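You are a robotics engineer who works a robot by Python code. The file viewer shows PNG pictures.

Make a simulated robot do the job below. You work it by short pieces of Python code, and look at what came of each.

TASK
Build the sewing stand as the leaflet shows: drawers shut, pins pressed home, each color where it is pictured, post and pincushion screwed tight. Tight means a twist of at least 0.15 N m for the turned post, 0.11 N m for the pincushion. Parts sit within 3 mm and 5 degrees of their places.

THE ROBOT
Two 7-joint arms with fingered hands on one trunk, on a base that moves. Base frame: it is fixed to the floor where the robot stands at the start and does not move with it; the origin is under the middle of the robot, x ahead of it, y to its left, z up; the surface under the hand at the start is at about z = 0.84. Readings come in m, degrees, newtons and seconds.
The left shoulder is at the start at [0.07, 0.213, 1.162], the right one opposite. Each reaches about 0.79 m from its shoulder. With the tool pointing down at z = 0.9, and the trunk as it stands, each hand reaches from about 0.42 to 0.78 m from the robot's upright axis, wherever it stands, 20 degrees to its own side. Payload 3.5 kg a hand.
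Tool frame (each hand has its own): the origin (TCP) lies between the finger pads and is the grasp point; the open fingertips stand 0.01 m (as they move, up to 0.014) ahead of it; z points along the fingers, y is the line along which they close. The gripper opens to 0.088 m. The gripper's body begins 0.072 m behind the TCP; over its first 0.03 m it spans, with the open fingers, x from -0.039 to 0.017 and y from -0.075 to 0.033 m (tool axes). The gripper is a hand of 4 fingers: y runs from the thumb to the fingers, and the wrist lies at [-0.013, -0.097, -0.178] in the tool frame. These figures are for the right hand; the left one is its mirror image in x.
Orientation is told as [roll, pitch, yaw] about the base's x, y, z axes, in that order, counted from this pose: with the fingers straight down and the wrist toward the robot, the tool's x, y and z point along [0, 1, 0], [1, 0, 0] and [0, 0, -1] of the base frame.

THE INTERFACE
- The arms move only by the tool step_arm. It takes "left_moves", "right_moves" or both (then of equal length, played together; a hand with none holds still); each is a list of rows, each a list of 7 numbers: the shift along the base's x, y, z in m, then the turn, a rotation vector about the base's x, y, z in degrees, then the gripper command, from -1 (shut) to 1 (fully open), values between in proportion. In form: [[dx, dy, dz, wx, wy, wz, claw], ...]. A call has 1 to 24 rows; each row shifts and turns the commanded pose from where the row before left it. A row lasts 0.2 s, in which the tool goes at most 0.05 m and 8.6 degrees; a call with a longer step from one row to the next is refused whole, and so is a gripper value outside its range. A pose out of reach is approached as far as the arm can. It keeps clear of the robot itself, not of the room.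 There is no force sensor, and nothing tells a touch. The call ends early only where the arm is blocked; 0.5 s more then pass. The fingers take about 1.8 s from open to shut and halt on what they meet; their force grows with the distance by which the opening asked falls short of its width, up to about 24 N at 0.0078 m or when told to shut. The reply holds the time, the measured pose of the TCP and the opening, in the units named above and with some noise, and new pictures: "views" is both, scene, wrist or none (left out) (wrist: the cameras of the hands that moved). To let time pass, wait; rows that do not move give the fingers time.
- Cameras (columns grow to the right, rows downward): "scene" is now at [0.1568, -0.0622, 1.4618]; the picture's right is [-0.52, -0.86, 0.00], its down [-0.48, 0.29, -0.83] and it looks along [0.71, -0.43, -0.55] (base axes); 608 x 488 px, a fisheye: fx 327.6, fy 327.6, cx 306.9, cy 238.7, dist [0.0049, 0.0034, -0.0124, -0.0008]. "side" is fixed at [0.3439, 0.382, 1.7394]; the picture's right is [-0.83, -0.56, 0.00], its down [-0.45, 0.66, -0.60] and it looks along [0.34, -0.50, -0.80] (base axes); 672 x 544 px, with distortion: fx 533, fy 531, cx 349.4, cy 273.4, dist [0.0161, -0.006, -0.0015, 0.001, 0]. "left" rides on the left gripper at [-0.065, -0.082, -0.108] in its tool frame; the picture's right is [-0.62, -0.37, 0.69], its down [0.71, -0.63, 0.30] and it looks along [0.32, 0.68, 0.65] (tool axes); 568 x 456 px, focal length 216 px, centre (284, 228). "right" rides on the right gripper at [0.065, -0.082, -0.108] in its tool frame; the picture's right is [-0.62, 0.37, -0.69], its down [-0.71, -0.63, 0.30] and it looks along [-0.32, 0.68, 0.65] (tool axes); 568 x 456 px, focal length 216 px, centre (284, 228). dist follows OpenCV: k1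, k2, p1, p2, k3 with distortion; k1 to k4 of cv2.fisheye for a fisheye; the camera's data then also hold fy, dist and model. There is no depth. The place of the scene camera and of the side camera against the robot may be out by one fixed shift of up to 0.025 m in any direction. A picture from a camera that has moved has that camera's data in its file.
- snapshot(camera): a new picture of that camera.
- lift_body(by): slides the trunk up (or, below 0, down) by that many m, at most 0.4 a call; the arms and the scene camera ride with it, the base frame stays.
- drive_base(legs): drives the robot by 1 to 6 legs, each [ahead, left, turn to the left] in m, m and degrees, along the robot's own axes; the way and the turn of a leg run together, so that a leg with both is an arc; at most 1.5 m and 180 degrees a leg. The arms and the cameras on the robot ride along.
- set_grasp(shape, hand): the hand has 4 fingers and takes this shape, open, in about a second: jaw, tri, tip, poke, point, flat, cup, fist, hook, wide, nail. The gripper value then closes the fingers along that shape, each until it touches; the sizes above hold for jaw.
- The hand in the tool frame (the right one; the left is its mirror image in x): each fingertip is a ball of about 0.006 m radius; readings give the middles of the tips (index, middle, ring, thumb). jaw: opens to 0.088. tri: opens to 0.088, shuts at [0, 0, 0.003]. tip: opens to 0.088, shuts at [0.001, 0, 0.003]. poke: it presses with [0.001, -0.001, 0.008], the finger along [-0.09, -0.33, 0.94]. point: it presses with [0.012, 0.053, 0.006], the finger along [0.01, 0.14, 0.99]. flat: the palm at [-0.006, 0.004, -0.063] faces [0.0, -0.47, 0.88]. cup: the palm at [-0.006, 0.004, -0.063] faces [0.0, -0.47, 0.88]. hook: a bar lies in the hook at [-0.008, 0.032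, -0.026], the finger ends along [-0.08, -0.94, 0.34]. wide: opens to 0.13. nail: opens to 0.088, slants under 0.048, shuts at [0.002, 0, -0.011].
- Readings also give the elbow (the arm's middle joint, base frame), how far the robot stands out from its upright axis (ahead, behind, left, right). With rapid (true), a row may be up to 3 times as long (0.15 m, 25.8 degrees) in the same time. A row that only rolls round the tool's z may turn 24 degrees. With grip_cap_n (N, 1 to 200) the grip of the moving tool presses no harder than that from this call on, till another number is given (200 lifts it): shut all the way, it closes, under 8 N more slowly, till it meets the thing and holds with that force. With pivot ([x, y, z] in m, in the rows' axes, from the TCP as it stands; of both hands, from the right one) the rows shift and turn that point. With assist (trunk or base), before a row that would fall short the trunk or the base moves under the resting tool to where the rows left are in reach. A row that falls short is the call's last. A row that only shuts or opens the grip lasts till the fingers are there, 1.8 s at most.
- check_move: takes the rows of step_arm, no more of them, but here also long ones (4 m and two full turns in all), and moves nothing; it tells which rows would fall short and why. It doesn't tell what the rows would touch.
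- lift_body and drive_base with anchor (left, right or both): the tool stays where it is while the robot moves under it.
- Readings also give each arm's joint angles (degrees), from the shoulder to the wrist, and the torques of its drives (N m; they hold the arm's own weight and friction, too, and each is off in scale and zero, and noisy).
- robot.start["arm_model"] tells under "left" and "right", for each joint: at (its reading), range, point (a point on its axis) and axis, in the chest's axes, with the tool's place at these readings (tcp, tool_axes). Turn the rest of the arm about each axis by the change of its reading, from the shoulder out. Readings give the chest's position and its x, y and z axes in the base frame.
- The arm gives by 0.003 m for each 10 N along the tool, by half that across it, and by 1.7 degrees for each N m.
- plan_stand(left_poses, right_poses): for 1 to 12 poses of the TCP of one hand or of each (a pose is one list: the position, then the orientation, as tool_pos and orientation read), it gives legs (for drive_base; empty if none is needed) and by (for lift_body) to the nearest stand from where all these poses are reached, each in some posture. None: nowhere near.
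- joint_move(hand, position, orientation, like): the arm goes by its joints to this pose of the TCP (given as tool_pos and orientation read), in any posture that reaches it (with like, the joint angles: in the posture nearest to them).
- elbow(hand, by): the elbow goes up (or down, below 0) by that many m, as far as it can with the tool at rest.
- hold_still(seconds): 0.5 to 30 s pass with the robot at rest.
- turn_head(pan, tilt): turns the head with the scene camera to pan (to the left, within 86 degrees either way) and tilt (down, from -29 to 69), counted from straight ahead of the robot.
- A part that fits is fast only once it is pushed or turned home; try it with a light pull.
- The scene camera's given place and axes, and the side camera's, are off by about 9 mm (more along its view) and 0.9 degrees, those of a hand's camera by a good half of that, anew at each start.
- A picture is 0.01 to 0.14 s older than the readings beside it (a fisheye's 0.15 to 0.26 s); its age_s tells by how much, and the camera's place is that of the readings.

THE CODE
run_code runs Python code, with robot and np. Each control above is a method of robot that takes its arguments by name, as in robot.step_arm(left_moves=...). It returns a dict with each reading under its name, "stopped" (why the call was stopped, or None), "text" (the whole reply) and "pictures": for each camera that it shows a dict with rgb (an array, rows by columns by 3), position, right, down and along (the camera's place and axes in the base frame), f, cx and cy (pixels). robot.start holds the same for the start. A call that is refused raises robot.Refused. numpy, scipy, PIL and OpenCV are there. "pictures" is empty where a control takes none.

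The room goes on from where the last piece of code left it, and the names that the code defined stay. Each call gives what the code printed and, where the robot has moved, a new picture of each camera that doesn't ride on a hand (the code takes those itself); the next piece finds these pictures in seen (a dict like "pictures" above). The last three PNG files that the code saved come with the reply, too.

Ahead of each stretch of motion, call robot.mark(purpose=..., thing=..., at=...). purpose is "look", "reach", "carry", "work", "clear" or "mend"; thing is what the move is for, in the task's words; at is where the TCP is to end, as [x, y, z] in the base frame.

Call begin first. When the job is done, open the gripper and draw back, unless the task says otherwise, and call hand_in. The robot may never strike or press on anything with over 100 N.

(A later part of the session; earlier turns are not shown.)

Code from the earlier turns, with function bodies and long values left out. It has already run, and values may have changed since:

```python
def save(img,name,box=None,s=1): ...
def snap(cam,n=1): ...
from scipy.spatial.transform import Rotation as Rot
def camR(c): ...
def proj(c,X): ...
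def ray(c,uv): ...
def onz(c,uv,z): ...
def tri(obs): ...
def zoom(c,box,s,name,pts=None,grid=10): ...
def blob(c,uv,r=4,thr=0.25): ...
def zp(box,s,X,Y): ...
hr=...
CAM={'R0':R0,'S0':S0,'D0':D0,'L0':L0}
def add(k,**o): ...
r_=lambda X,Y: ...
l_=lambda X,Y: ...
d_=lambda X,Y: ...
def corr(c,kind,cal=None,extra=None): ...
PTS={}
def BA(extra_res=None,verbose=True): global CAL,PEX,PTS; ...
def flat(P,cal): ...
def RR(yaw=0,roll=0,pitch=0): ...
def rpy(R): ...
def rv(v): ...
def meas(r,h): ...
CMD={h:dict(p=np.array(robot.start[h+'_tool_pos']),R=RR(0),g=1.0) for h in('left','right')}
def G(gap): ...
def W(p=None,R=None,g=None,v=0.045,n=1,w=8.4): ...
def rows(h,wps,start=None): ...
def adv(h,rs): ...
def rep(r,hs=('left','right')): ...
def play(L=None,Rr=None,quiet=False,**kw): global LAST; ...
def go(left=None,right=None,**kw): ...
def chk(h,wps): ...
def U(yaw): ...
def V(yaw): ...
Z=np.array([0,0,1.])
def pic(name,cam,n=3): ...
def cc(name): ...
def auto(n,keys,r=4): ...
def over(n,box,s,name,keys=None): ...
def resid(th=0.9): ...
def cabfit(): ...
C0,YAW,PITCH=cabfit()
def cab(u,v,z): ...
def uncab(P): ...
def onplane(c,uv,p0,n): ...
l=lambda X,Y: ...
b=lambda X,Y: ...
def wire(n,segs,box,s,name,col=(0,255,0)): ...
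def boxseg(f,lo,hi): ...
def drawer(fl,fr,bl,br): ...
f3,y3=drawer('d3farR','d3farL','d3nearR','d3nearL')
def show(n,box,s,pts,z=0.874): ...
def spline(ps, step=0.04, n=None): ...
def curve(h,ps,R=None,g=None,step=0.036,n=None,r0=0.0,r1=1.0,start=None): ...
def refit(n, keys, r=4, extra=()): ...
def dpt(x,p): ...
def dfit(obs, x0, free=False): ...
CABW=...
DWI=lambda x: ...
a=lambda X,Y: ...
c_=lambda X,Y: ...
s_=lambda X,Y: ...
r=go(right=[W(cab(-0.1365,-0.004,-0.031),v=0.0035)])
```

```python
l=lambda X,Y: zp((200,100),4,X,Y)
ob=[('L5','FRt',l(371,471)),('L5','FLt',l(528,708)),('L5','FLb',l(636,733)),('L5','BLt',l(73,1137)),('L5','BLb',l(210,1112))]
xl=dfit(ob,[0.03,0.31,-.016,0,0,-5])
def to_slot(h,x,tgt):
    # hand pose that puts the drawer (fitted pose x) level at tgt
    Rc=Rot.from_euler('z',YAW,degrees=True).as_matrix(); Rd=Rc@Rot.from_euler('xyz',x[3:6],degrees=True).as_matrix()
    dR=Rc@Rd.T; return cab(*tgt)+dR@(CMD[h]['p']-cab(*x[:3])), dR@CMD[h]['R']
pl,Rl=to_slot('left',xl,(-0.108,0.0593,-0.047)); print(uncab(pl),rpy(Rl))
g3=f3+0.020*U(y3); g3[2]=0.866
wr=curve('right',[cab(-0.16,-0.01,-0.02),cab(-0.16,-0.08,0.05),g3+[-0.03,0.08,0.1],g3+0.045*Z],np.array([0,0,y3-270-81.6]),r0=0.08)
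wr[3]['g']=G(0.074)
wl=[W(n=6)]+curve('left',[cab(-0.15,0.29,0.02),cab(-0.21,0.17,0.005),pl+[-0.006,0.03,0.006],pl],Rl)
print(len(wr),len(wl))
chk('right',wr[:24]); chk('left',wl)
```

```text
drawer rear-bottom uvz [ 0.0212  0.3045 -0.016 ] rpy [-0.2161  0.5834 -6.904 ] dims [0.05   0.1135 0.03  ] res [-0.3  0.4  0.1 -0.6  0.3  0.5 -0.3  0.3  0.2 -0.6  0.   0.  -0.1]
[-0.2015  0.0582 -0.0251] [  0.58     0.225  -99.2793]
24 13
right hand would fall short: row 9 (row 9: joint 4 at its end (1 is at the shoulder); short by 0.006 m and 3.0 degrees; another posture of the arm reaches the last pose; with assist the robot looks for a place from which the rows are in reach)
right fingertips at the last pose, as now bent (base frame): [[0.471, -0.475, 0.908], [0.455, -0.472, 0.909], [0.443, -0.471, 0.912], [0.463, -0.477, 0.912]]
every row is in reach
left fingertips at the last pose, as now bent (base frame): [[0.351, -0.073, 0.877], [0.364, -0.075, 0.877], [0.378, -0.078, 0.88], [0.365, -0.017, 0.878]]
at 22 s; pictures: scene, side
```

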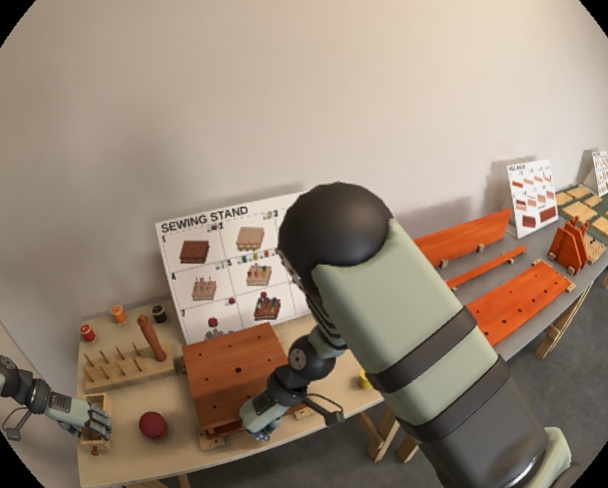

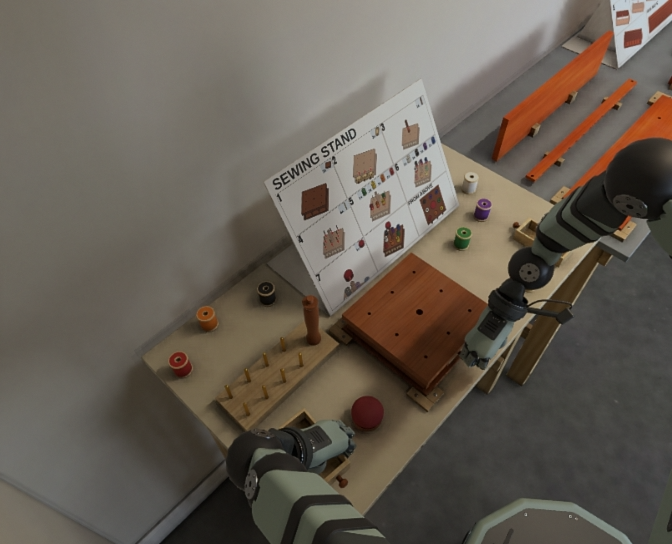

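```python
wr=curve('right',[cab(-0.155,-0.008,-0.012),cab(-0.13,-0.03,0.045),[0.475,-0.27,0.975],g3+[0.005,0.04,0.085],g3+0.045*Z],np.array([0,0,y3-270-81.6]),r0=0.12)
wr[2]['g']=G(0.074)
wl=[W(n=9)]+curve('left',[cab(-0.15,0.29,0.02),cab(-0.21,0.17,0.005),pl+[-0.006,0.03,0.006],pl],Rl)
print(len(wr),len(wl))
t=robot.check_move(right_moves=rows('right',wr)[:24])['text']; print(t)
if 'every row' in t:
    robot.mark(purpose='carry',thing='drawer',at=list(pl))
    r=go(right=wr,left=wl)
    pic('L11','left'); pic('R11','right'); pic('S11','scene')
    zoom(CAM['L11'],(110,190,370,420),4.5,'a.png'); zoom(CAM['S11'],(180,390,310,488),9,'b.png'); over('R11',(150,150,420,440),3.5,'c.png')
```

```text
25 13
every row is in reach
right fingertips at the last pose, as now bent (base frame): [[0.472, -0.466, 0.92], [0.456, -0.465, 0.921], [0.444, -0.466, 0.924], [0.465, -0.469, 0.924]]
left t 28.6 pos [ 0.3609 -0.0483  0.8808] rpy [0.5, 0.4, -99.2] err mm [ 0.7 -1.3  1.8] deg [0.2 0.1 0.1] gap 0.039 q [115.5, 10.8, 44.3, 113.8, 7.0, -8.1, -87.6] tau [12.26, 1.54, 6.21, -0.07, -0.95, -0.06, -0.05]
right t 28.6 pos [ 0.4665 -0.4753  0.9116] rpy [-0.2, 0.0, -99.9] err mm [-1.8 -0.4  0.6] deg [0.  0.2 0.1] gap 0.0738 q [121.9, -1.9, -30.0, 95.8, 12.1, -26.4, 79.5] tau [13.42, -3.04, -3.02, -2.62, 0.82, 0.06, -0.02]
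at 29 s; pictures: scene, side, a.png, b.png, c.png
```

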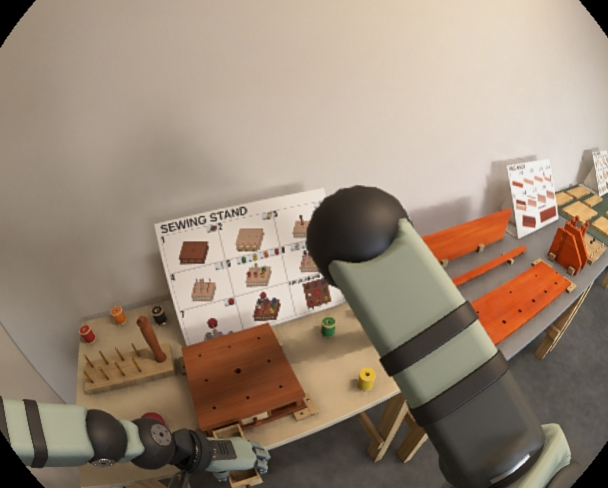

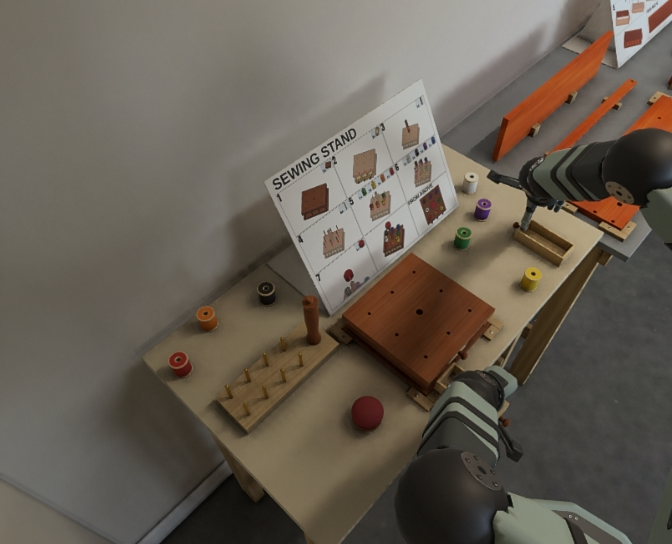

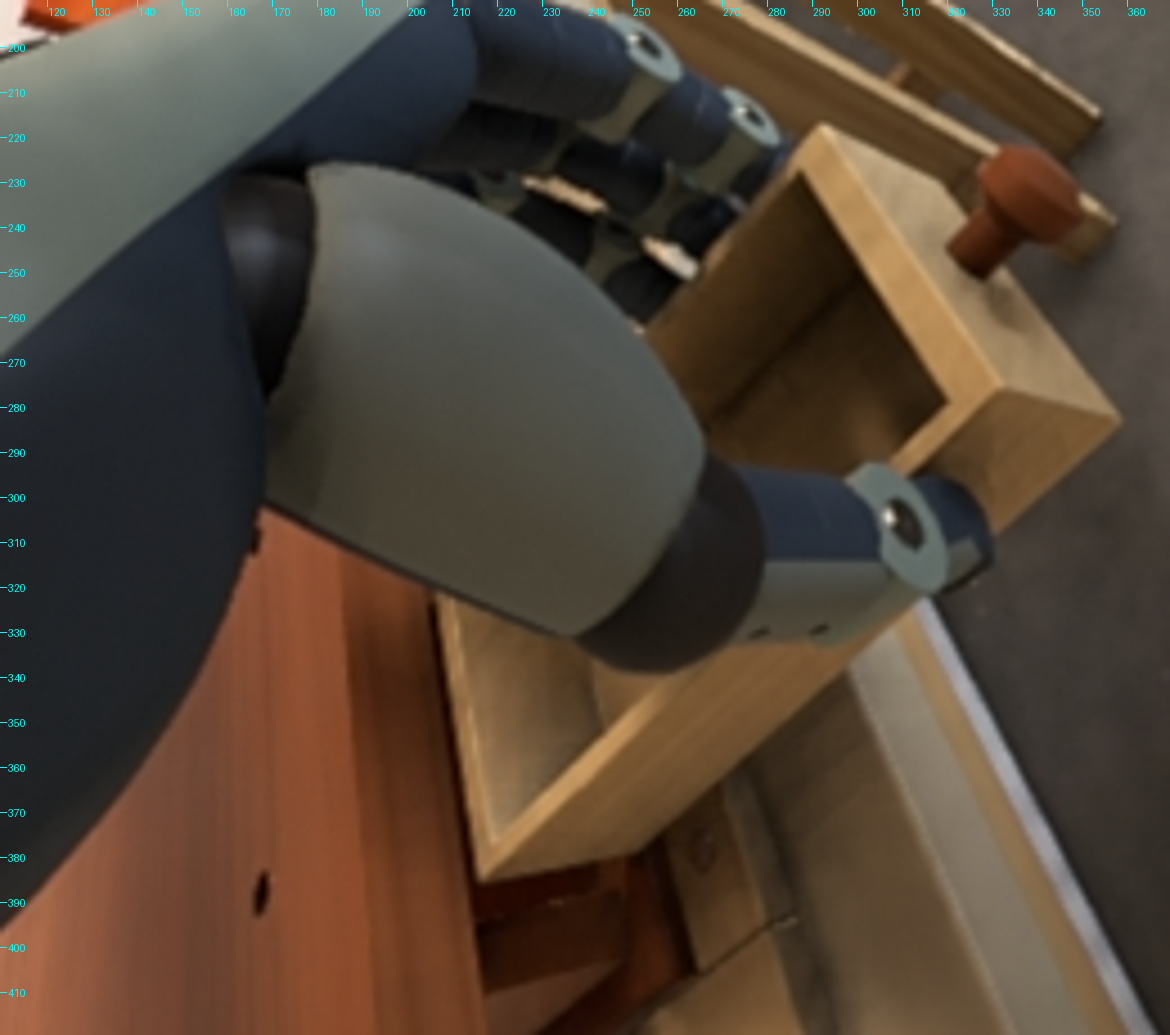

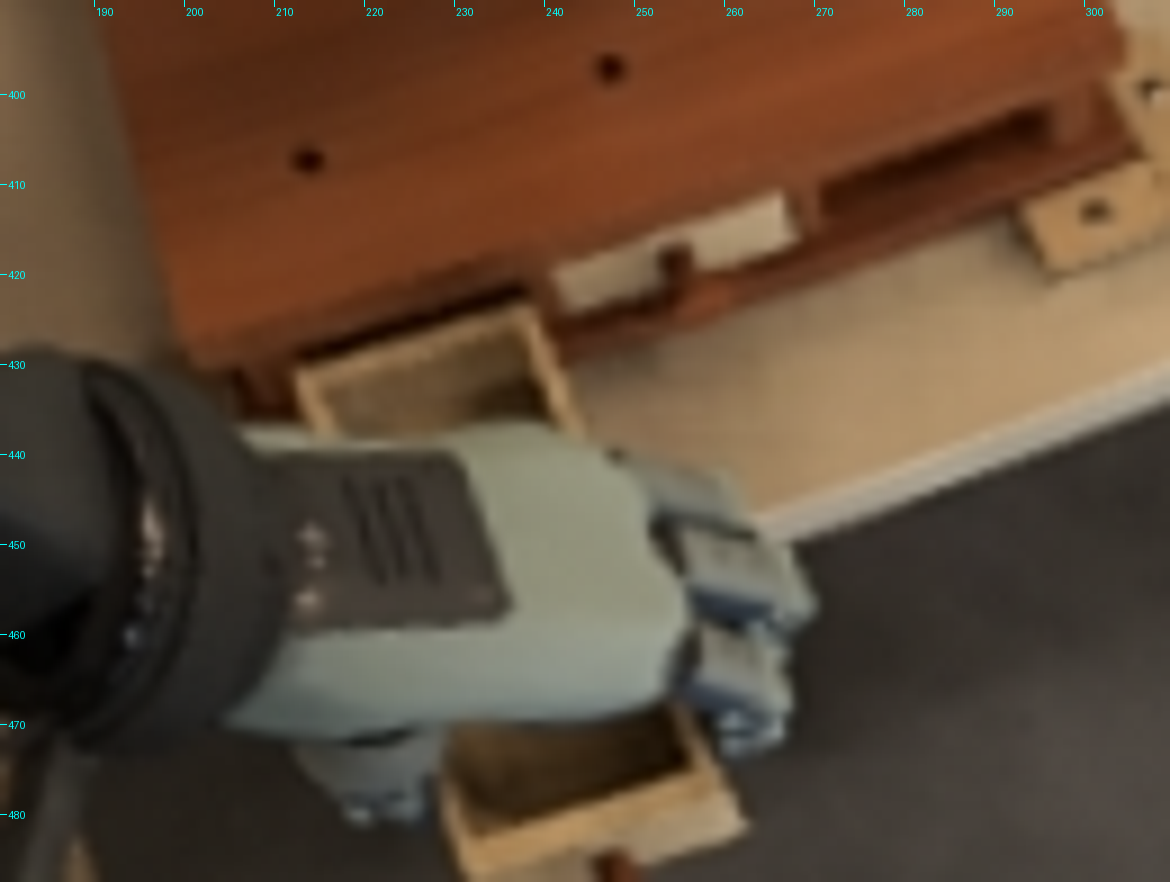

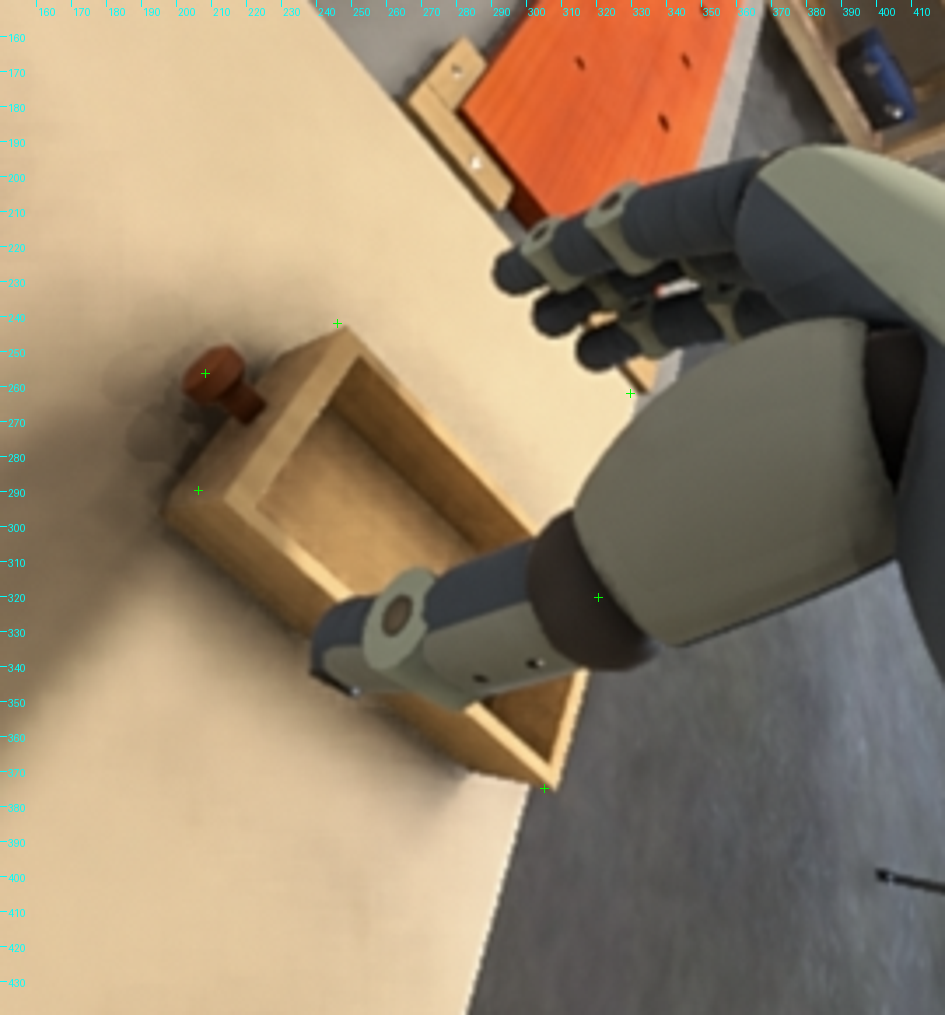

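```python
l=lambda X,Y: zp((110,190),4.5,X,Y)
ob=[('L11','FRt',l(823,122)),('L11','FLt',l(1000,386)),('L11','FLb',l(1122,419)),('L11','BLt',l(481,882)),('L11','BLb',l(636,853))]
xl=dfit(ob,[-.108,0.059,-.047,0,0,0])
for pt in [(478,920),(622,890),(485,993),(620,962)]: print(uncab(onplane(cc('L11'),l(*pt),cab(-.094,0,0),U(YAW))))
u=proj(cc('L11'),PTS['FL'])[0]; print(u,blob(cc('L11'),u,6))
refit('S11',hr,3)
s_=lambda X,Y: zp((180,390),9,X,Y)
for pt in [(297,373),(533,303)]: print(uncab(onz(cc('S11'),s_(*pt),C0[2]-.0165)))
for pt in [(552,272),(783,192)]: print('mid drawer',uncab(onplane(cc('S11'),s_(*pt),cab(-.094,0,0),U(YAW))))
wire('L11',CABW+DWI(xl),(150,300,300,440),7,'a.png'); zoom(CAM['L11'],(150,300,300,440),7,'b.png')
show('R11',(150,150),3.5,[(347,325),(222,500),(555,790)])
```

```text
drawer rear-bottom uvz [-0.1065  0.06   -0.0413] rpy [ 0.6336 -0.5499  0.3089] dims [0.05   0.1135 0.03  ] res [-0.4  0.5  0.2 -0.4  0.3  0.3 -0.4  0.1  0.4 -0.4  0.   0.  -0.2]
[-0.094   0.0856 -0.018 ]
[-0.094   0.0863 -0.046 ]
[-0.094   0.0951 -0.0173]
[-0.094   0.0963 -0.0422]
[171.061  386.7776] [167.6017 388.2771]
S11 pre [[0.0, -0.3], [0.1, -0.1], [0.1, -0.2], [0.3, -0.4], [-0.0, -0.3], [0.1, -0.2], [0.4, -0.3], [0.3, -0.2], [0.2, -0.4]] ex [ 0.1009 -0.0687  0.1234] [ 0.0419  0.006  -0.0305]
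[-0.1046  0.0831 -0.0165]
[-0.1047  0.0322 -0.0165]
mid drawer [-0.094   0.0264 -0.0266]
mid drawer [-0.094  -0.0251 -0.0248]
R11 [ 0.48   -0.5045  0.874   0.4884 -0.454   0.874   0.3759 -0.4345  0.874 ]
  w 0.05116559737185541 len 0.11424752591490697 yaw 170.1288856131265 -99.50262265249626
at 29 s; pictures: a.png, b.png
```

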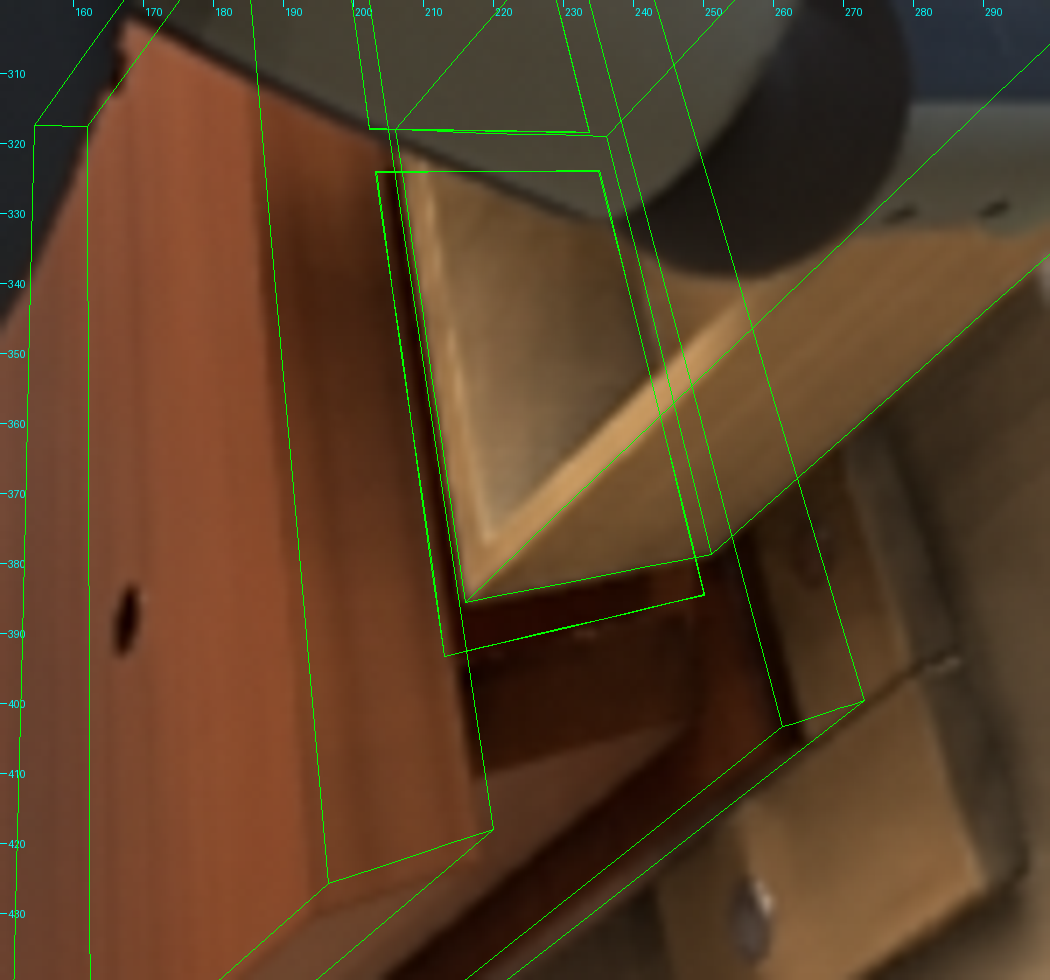

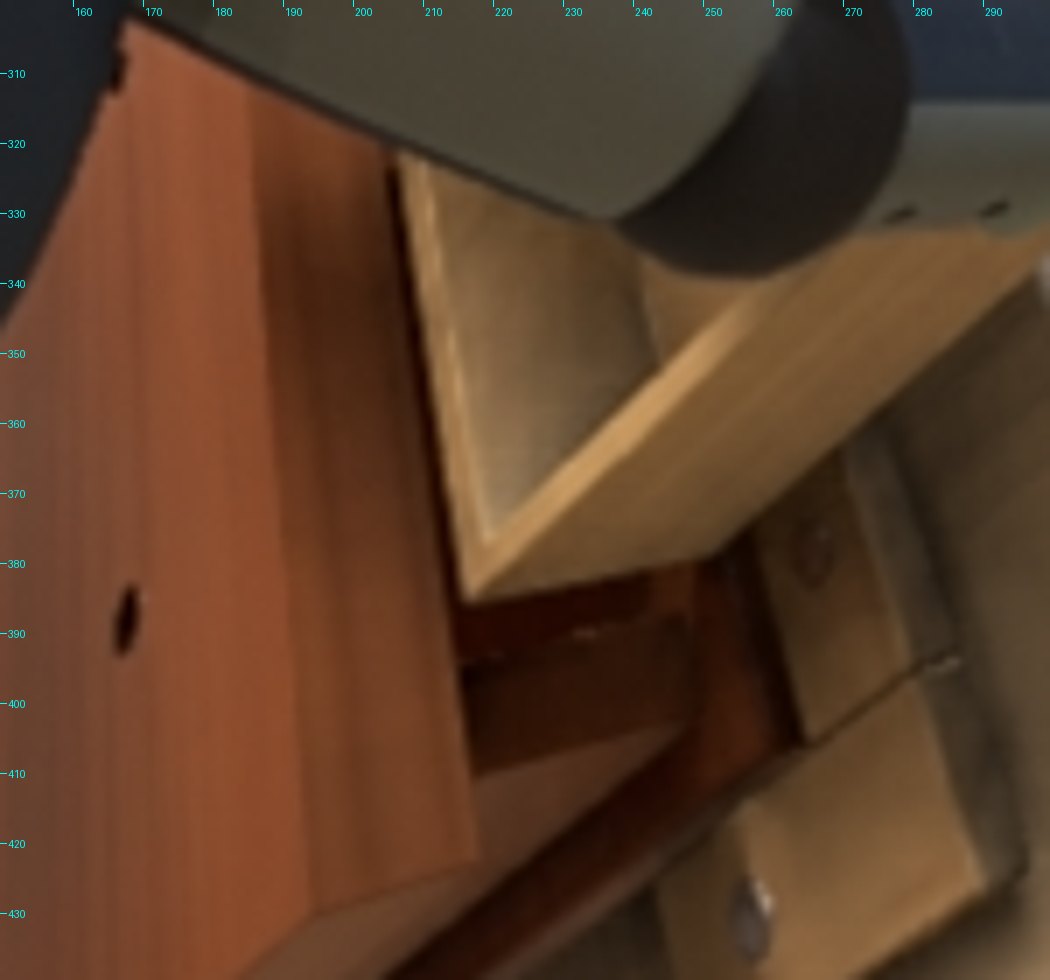

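```python
p=CMD['left']['p']-0.0033*Z+0.0003*V(YAW)
g3=np.array([0.4842,-0.4792,0.866])+0.0185*U(170.1)
robot.mark(purpose='work',thing='drawer',at=list(p+0.066*U(YAW)))
r=go(left=[W(p+0.002*U(YAW),rv(0.4*V(YAW))@CMD['left']['R'],n=1),W(p+0.006*U(YAW),n=1)],right=[W(g3+0.015*Z,n=2),W(g3,n=1)])
print(r['right_fingertips'])
pic('L12','left'); pic('R12','right'); pic('S12','scene')
zoom(CAM['L12'],(150,300,300,440),7,'a.png'); zoom(CAM['S12'],(180,390,310,488),9,'b.png'); over('R12',(200,180,380,400),4,'c.png')
```

```text
left t 29.8 pos [ 0.3664 -0.0481  0.8759] rpy [0.5, 0.4, -99.2] err mm [ 0.3 -0.6  0.2] deg [ 0.1 -0.3  0.1] gap 0.039 q [114.9, 10.5, 43.9, 112.3, 6.8, -9.0, -88.1] tau [12.03, 1.61, 6.23, -0.23, -0.94, -0.07, -0.06]
right t 29.8 pos [ 0.4653 -0.476   0.8663] rpy [-0.2, -0.1, -99.8] err mm [-0.7  0.   0.3] deg [-0.1  0.2  0.2] gap 0.0738 q [115.4, -0.8, -29.1, 93.7, 11.5, -22.8, 82.8] tau [13.91, -2.59, -2.76, -2.15, 0.87, -0.01, 0.06]
[[0.0055, 0.0425, 0.0046], [-0.0095, 0.043, 0.0032], [-0.0222, 0.0435, 0.0006], [-0.0001, -0.044, 0.0021]]
at 30 s; pictures: scene, side, a.png, b.png, c.png
```

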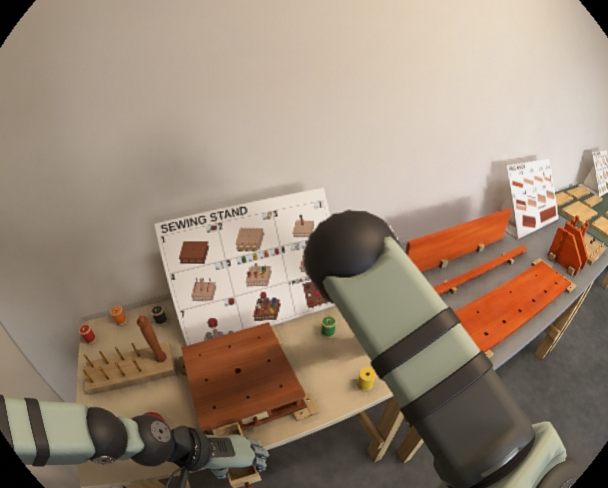

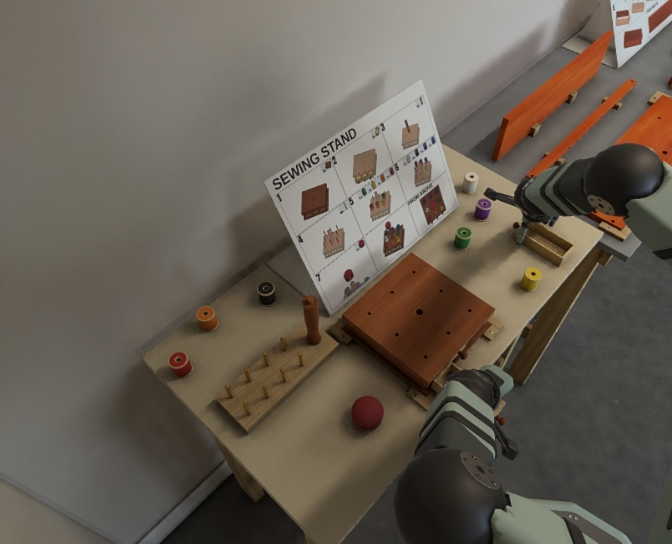

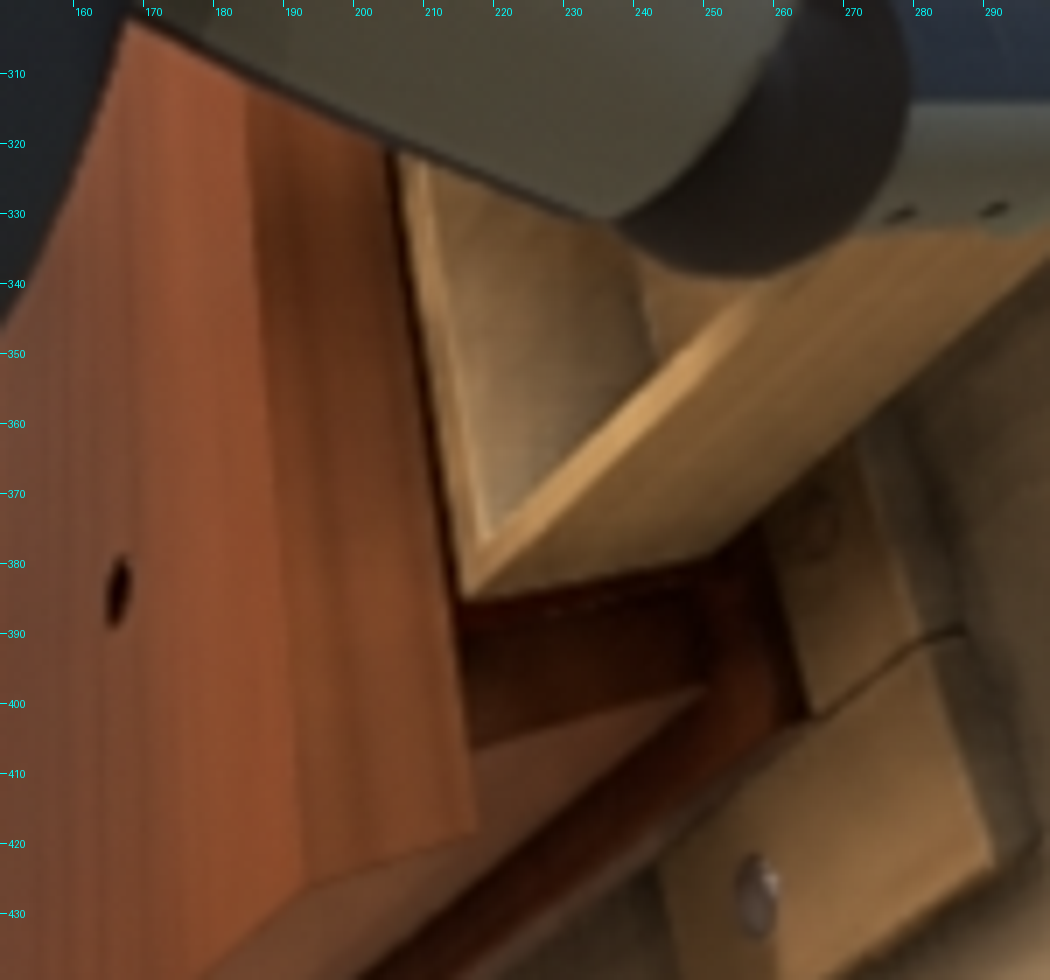

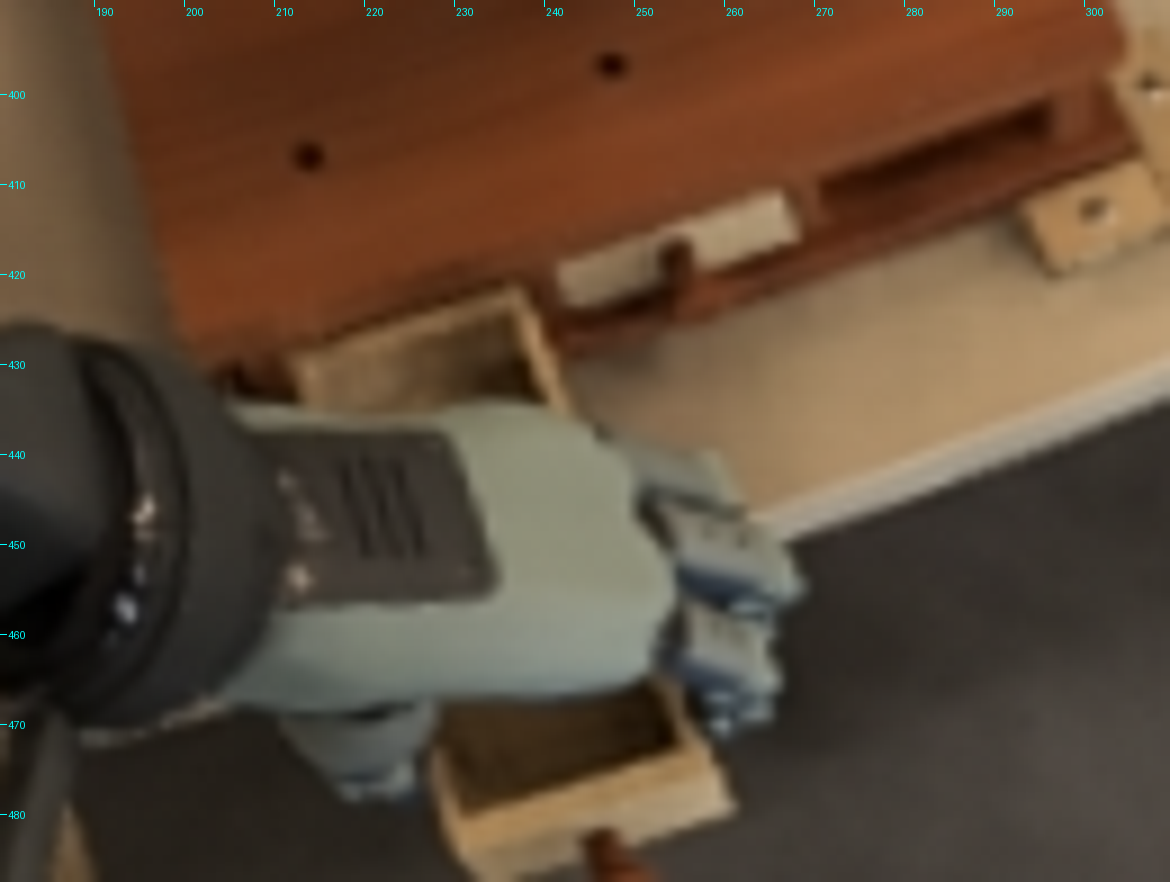

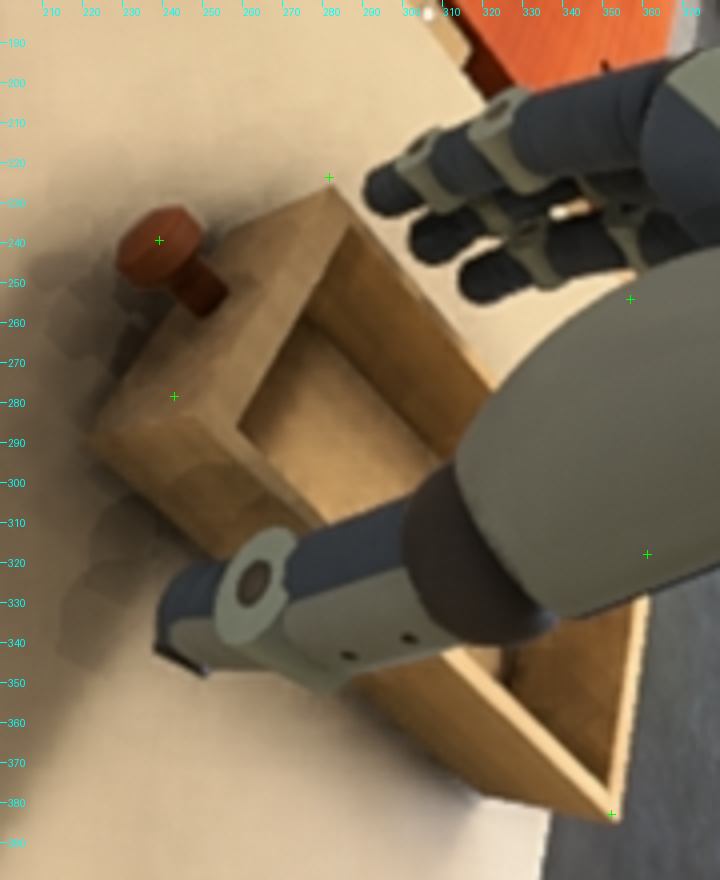

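```python
p=CMD['left']['p']-0.0006*V(YAW); u0=uncab(p)[0]; print(uncab(p))
r=go(left=[W(p+0.002*U(YAW),n=1),W(p+0.012*U(YAW),n=2),W(p+(-0.145-u0)*U(YAW),v=0.012)],right=[W(g=-1)])
print(r['left_fingertips'])
pic('L13','left'); zoom(CAM['L13'],(110,190,370,420),4.5,'a.png')
```

```text
[-0.1955  0.0579 -0.0284]
left t 31.8 pos [ 0.4161 -0.0546  0.875 ] rpy [0.4, 0.4, -99.3] err mm [ 0.1  0.9 -0.7] deg [ 0.1 -0.2 -0. ] gap 0.039 q [112.7, 8.2, 43.3, 100.2, 5.9, -18.0, -89.2] tau [12.42, 2.14, 5.59, -1.14, -0.72, -0.08, -0.12]
right t 31.8 pos [ 0.4652 -0.4759  0.8663] rpy [-0.2, -0.1, -99.8] err mm [-0.8  0.1  0.3] deg [-0.1  0.2  0.2] gap 0.0411 q [115.5, -0.8, -29.1, 93.7, 11.5, -22.8, 82.8] tau [13.49, -2.07, -2.96, -2.74, 0.88, 0.04, 0.01]
[[-0.0065, 0.0275, 0.0026], [0.0089, 0.0274, 0.0027], [0.0232, 0.0269, -0.0002], [0.0, -0.0301, 0.0015]]
at 32 s; pictures: scene, side, a.png
```

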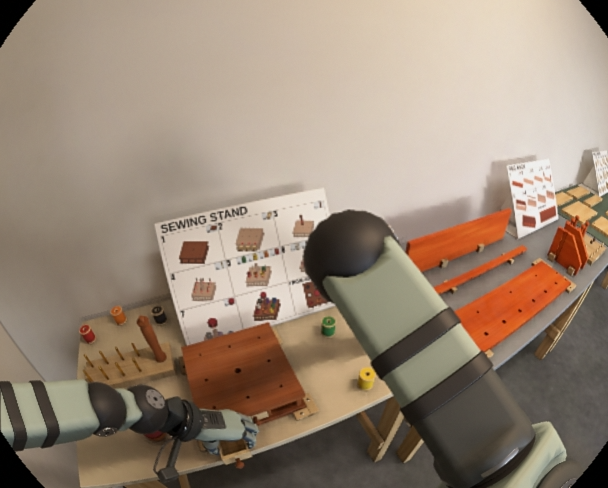

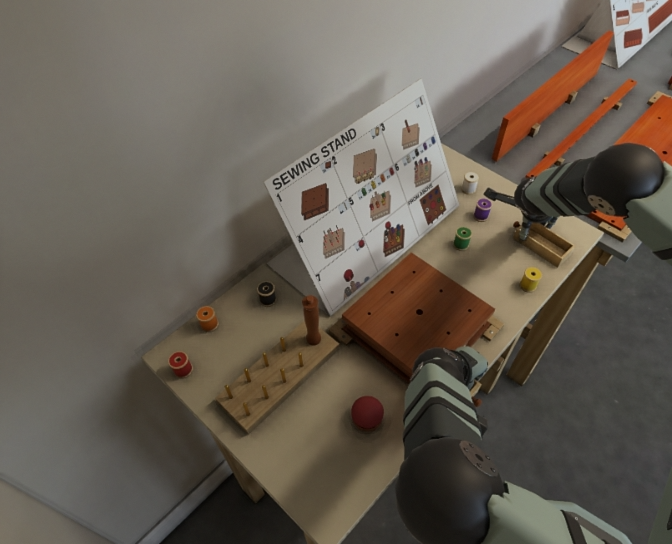

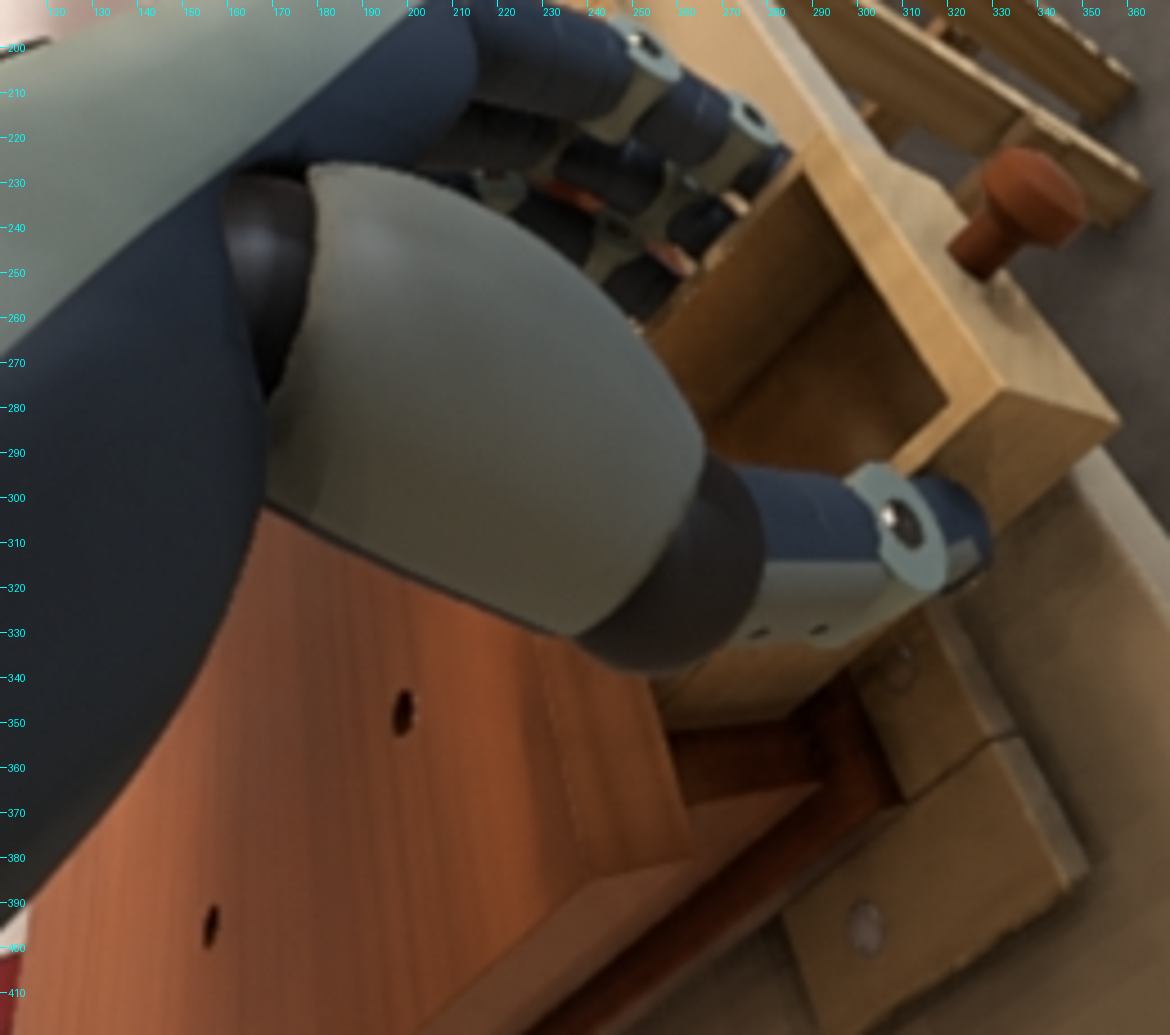

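```python
vv=0.061
wl=[W(g=G(0.066)),W(n=4),W(cab(-0.202,0.058,-0.028),v=0.03),W(cab(-0.224,0.06,-0.03),RR(YAW-90),n=1,g=-1),W(cab(-0.224,vv,-0.031),n=1),W(n=5),W(cab(-0.16,vv,-0.031),v=0.016),W(cab(-0.139,vv,-0.031),v=0.005)]
wr=[W(CMD['right']['p']+0.05*Z,v=0.025)]
st=dict(CMD['right']); st['p']=st['p']+0.05*Z
wr+=curve('right',[[0.45,-0.45,0.94],[0.39,-0.37,0.94],[0.34,-0.30,0.925]],np.array([0,0,181.6+1.5]),start=st)
print(len(rows('left',wl)),len(rows('right',wr)))
t=robot.check_move(right_moves=rows('right',wr)[:24],left_moves=(rows('left',wl)+[[0]*6+[-1]]*9)[:24])['text']; print(t)
if 'every row' in t:
    robot.mark(purpose='work',thing='drawer',at=list(cab(-0.139,vv,-0.031)))
    r=go(left=wl,right=wr); print(r['left_fingertips'])
    pic('L14','left'); pic('R14','right')
    zoom(CAM['L14'],(170,240,330,390),6,'a.png'); zoom(CAM['R14'],(200,190,460,420),4.5,'b.png')
```

```text
23 24
every row is in reach
left fingertips at the last pose, as now bent (base frame): [[0.412, -0.079, 0.871], [0.427, -0.081, 0.871], [0.441, -0.083, 0.874], [0.426, -0.024, 0.872]]
right fingertips at the last pose, as now bent (base frame): [[0.336, -0.271, 0.922], [0.35, -0.273, 0.922], [0.364, -0.275, 0.925], [0.333, -0.328, 0.922]]
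left t 37.7 pos [ 0.4201 -0.0573  0.8756] rpy [-0.2, -0.3, -98.7] err mm [-2.3 -4.   2.5] deg [-0.3  0.2 -0.3] gap 0.0 q [112.0, 8.5, 43.2, 98.6, 5.3, -19.4, -89.2] tau [14.42, 4.34, 2.97, -2.99, 0.83, 0.7, -0.17]
right t 37.7 pos [ 0.3377 -0.3004  0.9256] rpy [0.1, -0.2, 82.8] err mm [-2.3 -0.4  0.6] deg [ 0.2  0.1 -0.3] gap 0.0401 q [137.9, 15.8, -43.4, 122.1, -56.4, -30.5, -104.8] tau [9.56, -5.41, -0.82, -1.24, -0.91, -0.21, 0.09]
[[-0.0056, -0.0012, 0.0019], [0.0115, 0.0027, 0.0036], [0.023, 0.0036, 0.0003], [0.002, 0.0019, -0.0012]]
at 38 s; pictures: scene, side, a.png, b.png
```

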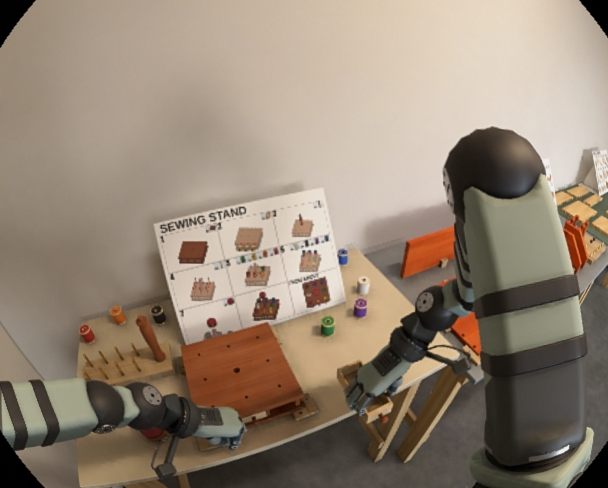

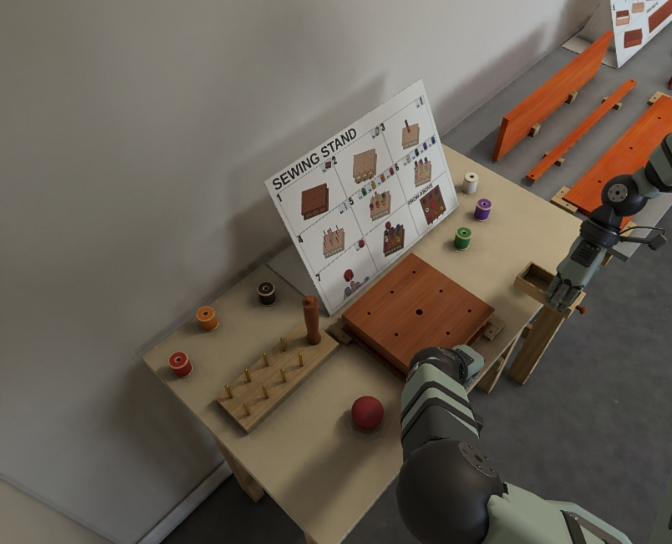

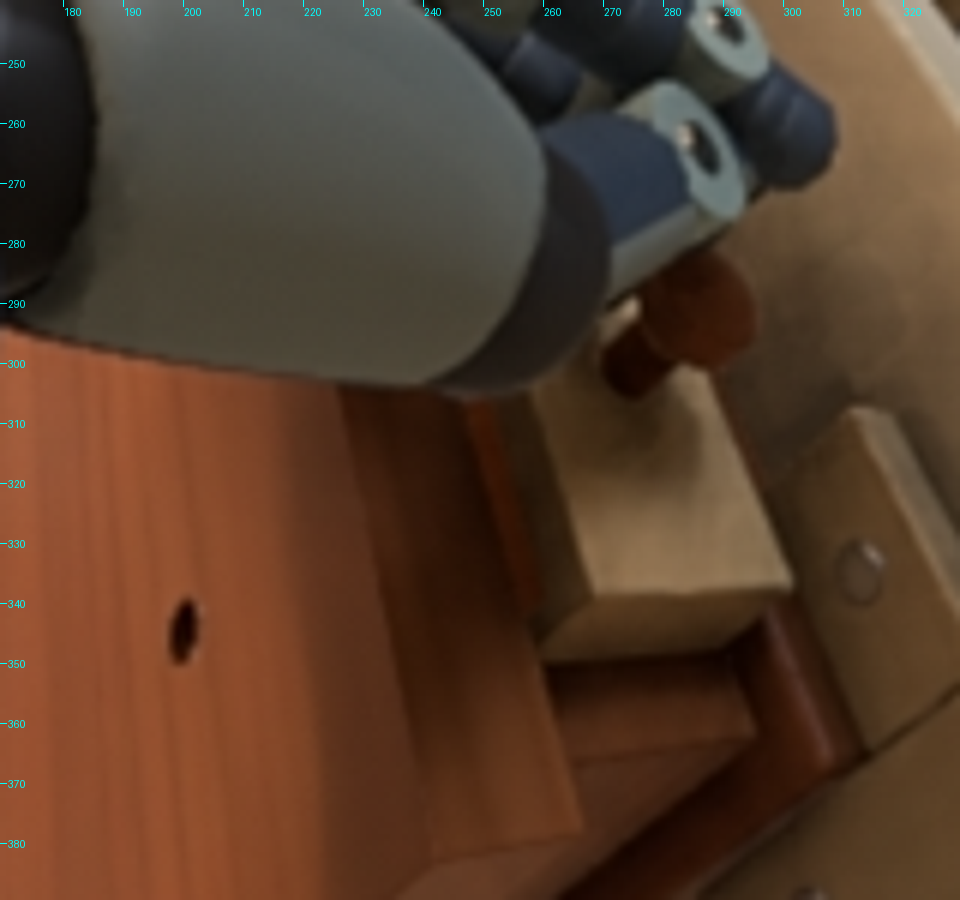

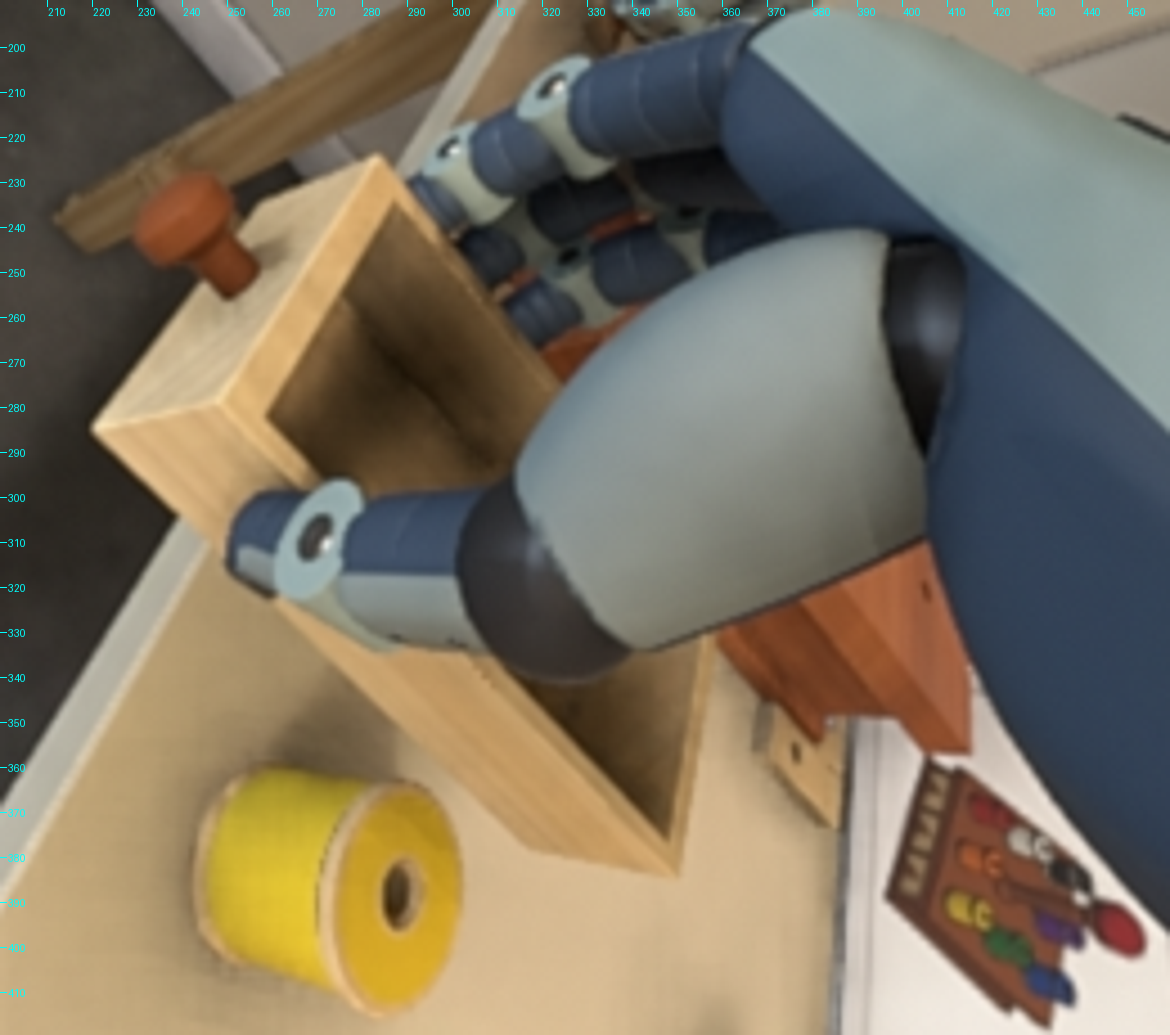

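```python
robot.mark(purpose='mend',thing='drawer',at=list(cab(-0.139,0.062,-0.037)))
r=go(left=[W(cab(-0.162,0.061,-0.031),n=2),W(cab(-0.162,0.062,-0.037),n=1),W(cab(-0.148,0.062,-0.037),v=0.007)]); print(r['left_fingertips'])
pic('L15','left'); zoom(CAM['L15'],(170,240,330,390),6,'a.png')
```

```text
left t 39.1 pos [ 0.4131 -0.0505  0.8692] rpy [0.0, 0.0, -98.3] err mm [-0.5  0.5  2.1] deg [-0.  -0.   0.1] gap 0.0 q [111.2, 9.6, 43.4, 101.0, 6.4, -16.6, -90.2] tau [12.63, 1.08, 5.97, -0.79, -0.98, -0.12, -0.07]
[[-0.0056, -0.0012, 0.0019], [0.0107, 0.0014, 0.0031], [0.0234, -0.0009, -0.002], [0.002, 0.0019, -0.0012]]
at 39 s; pictures: scene, side, a.png
```

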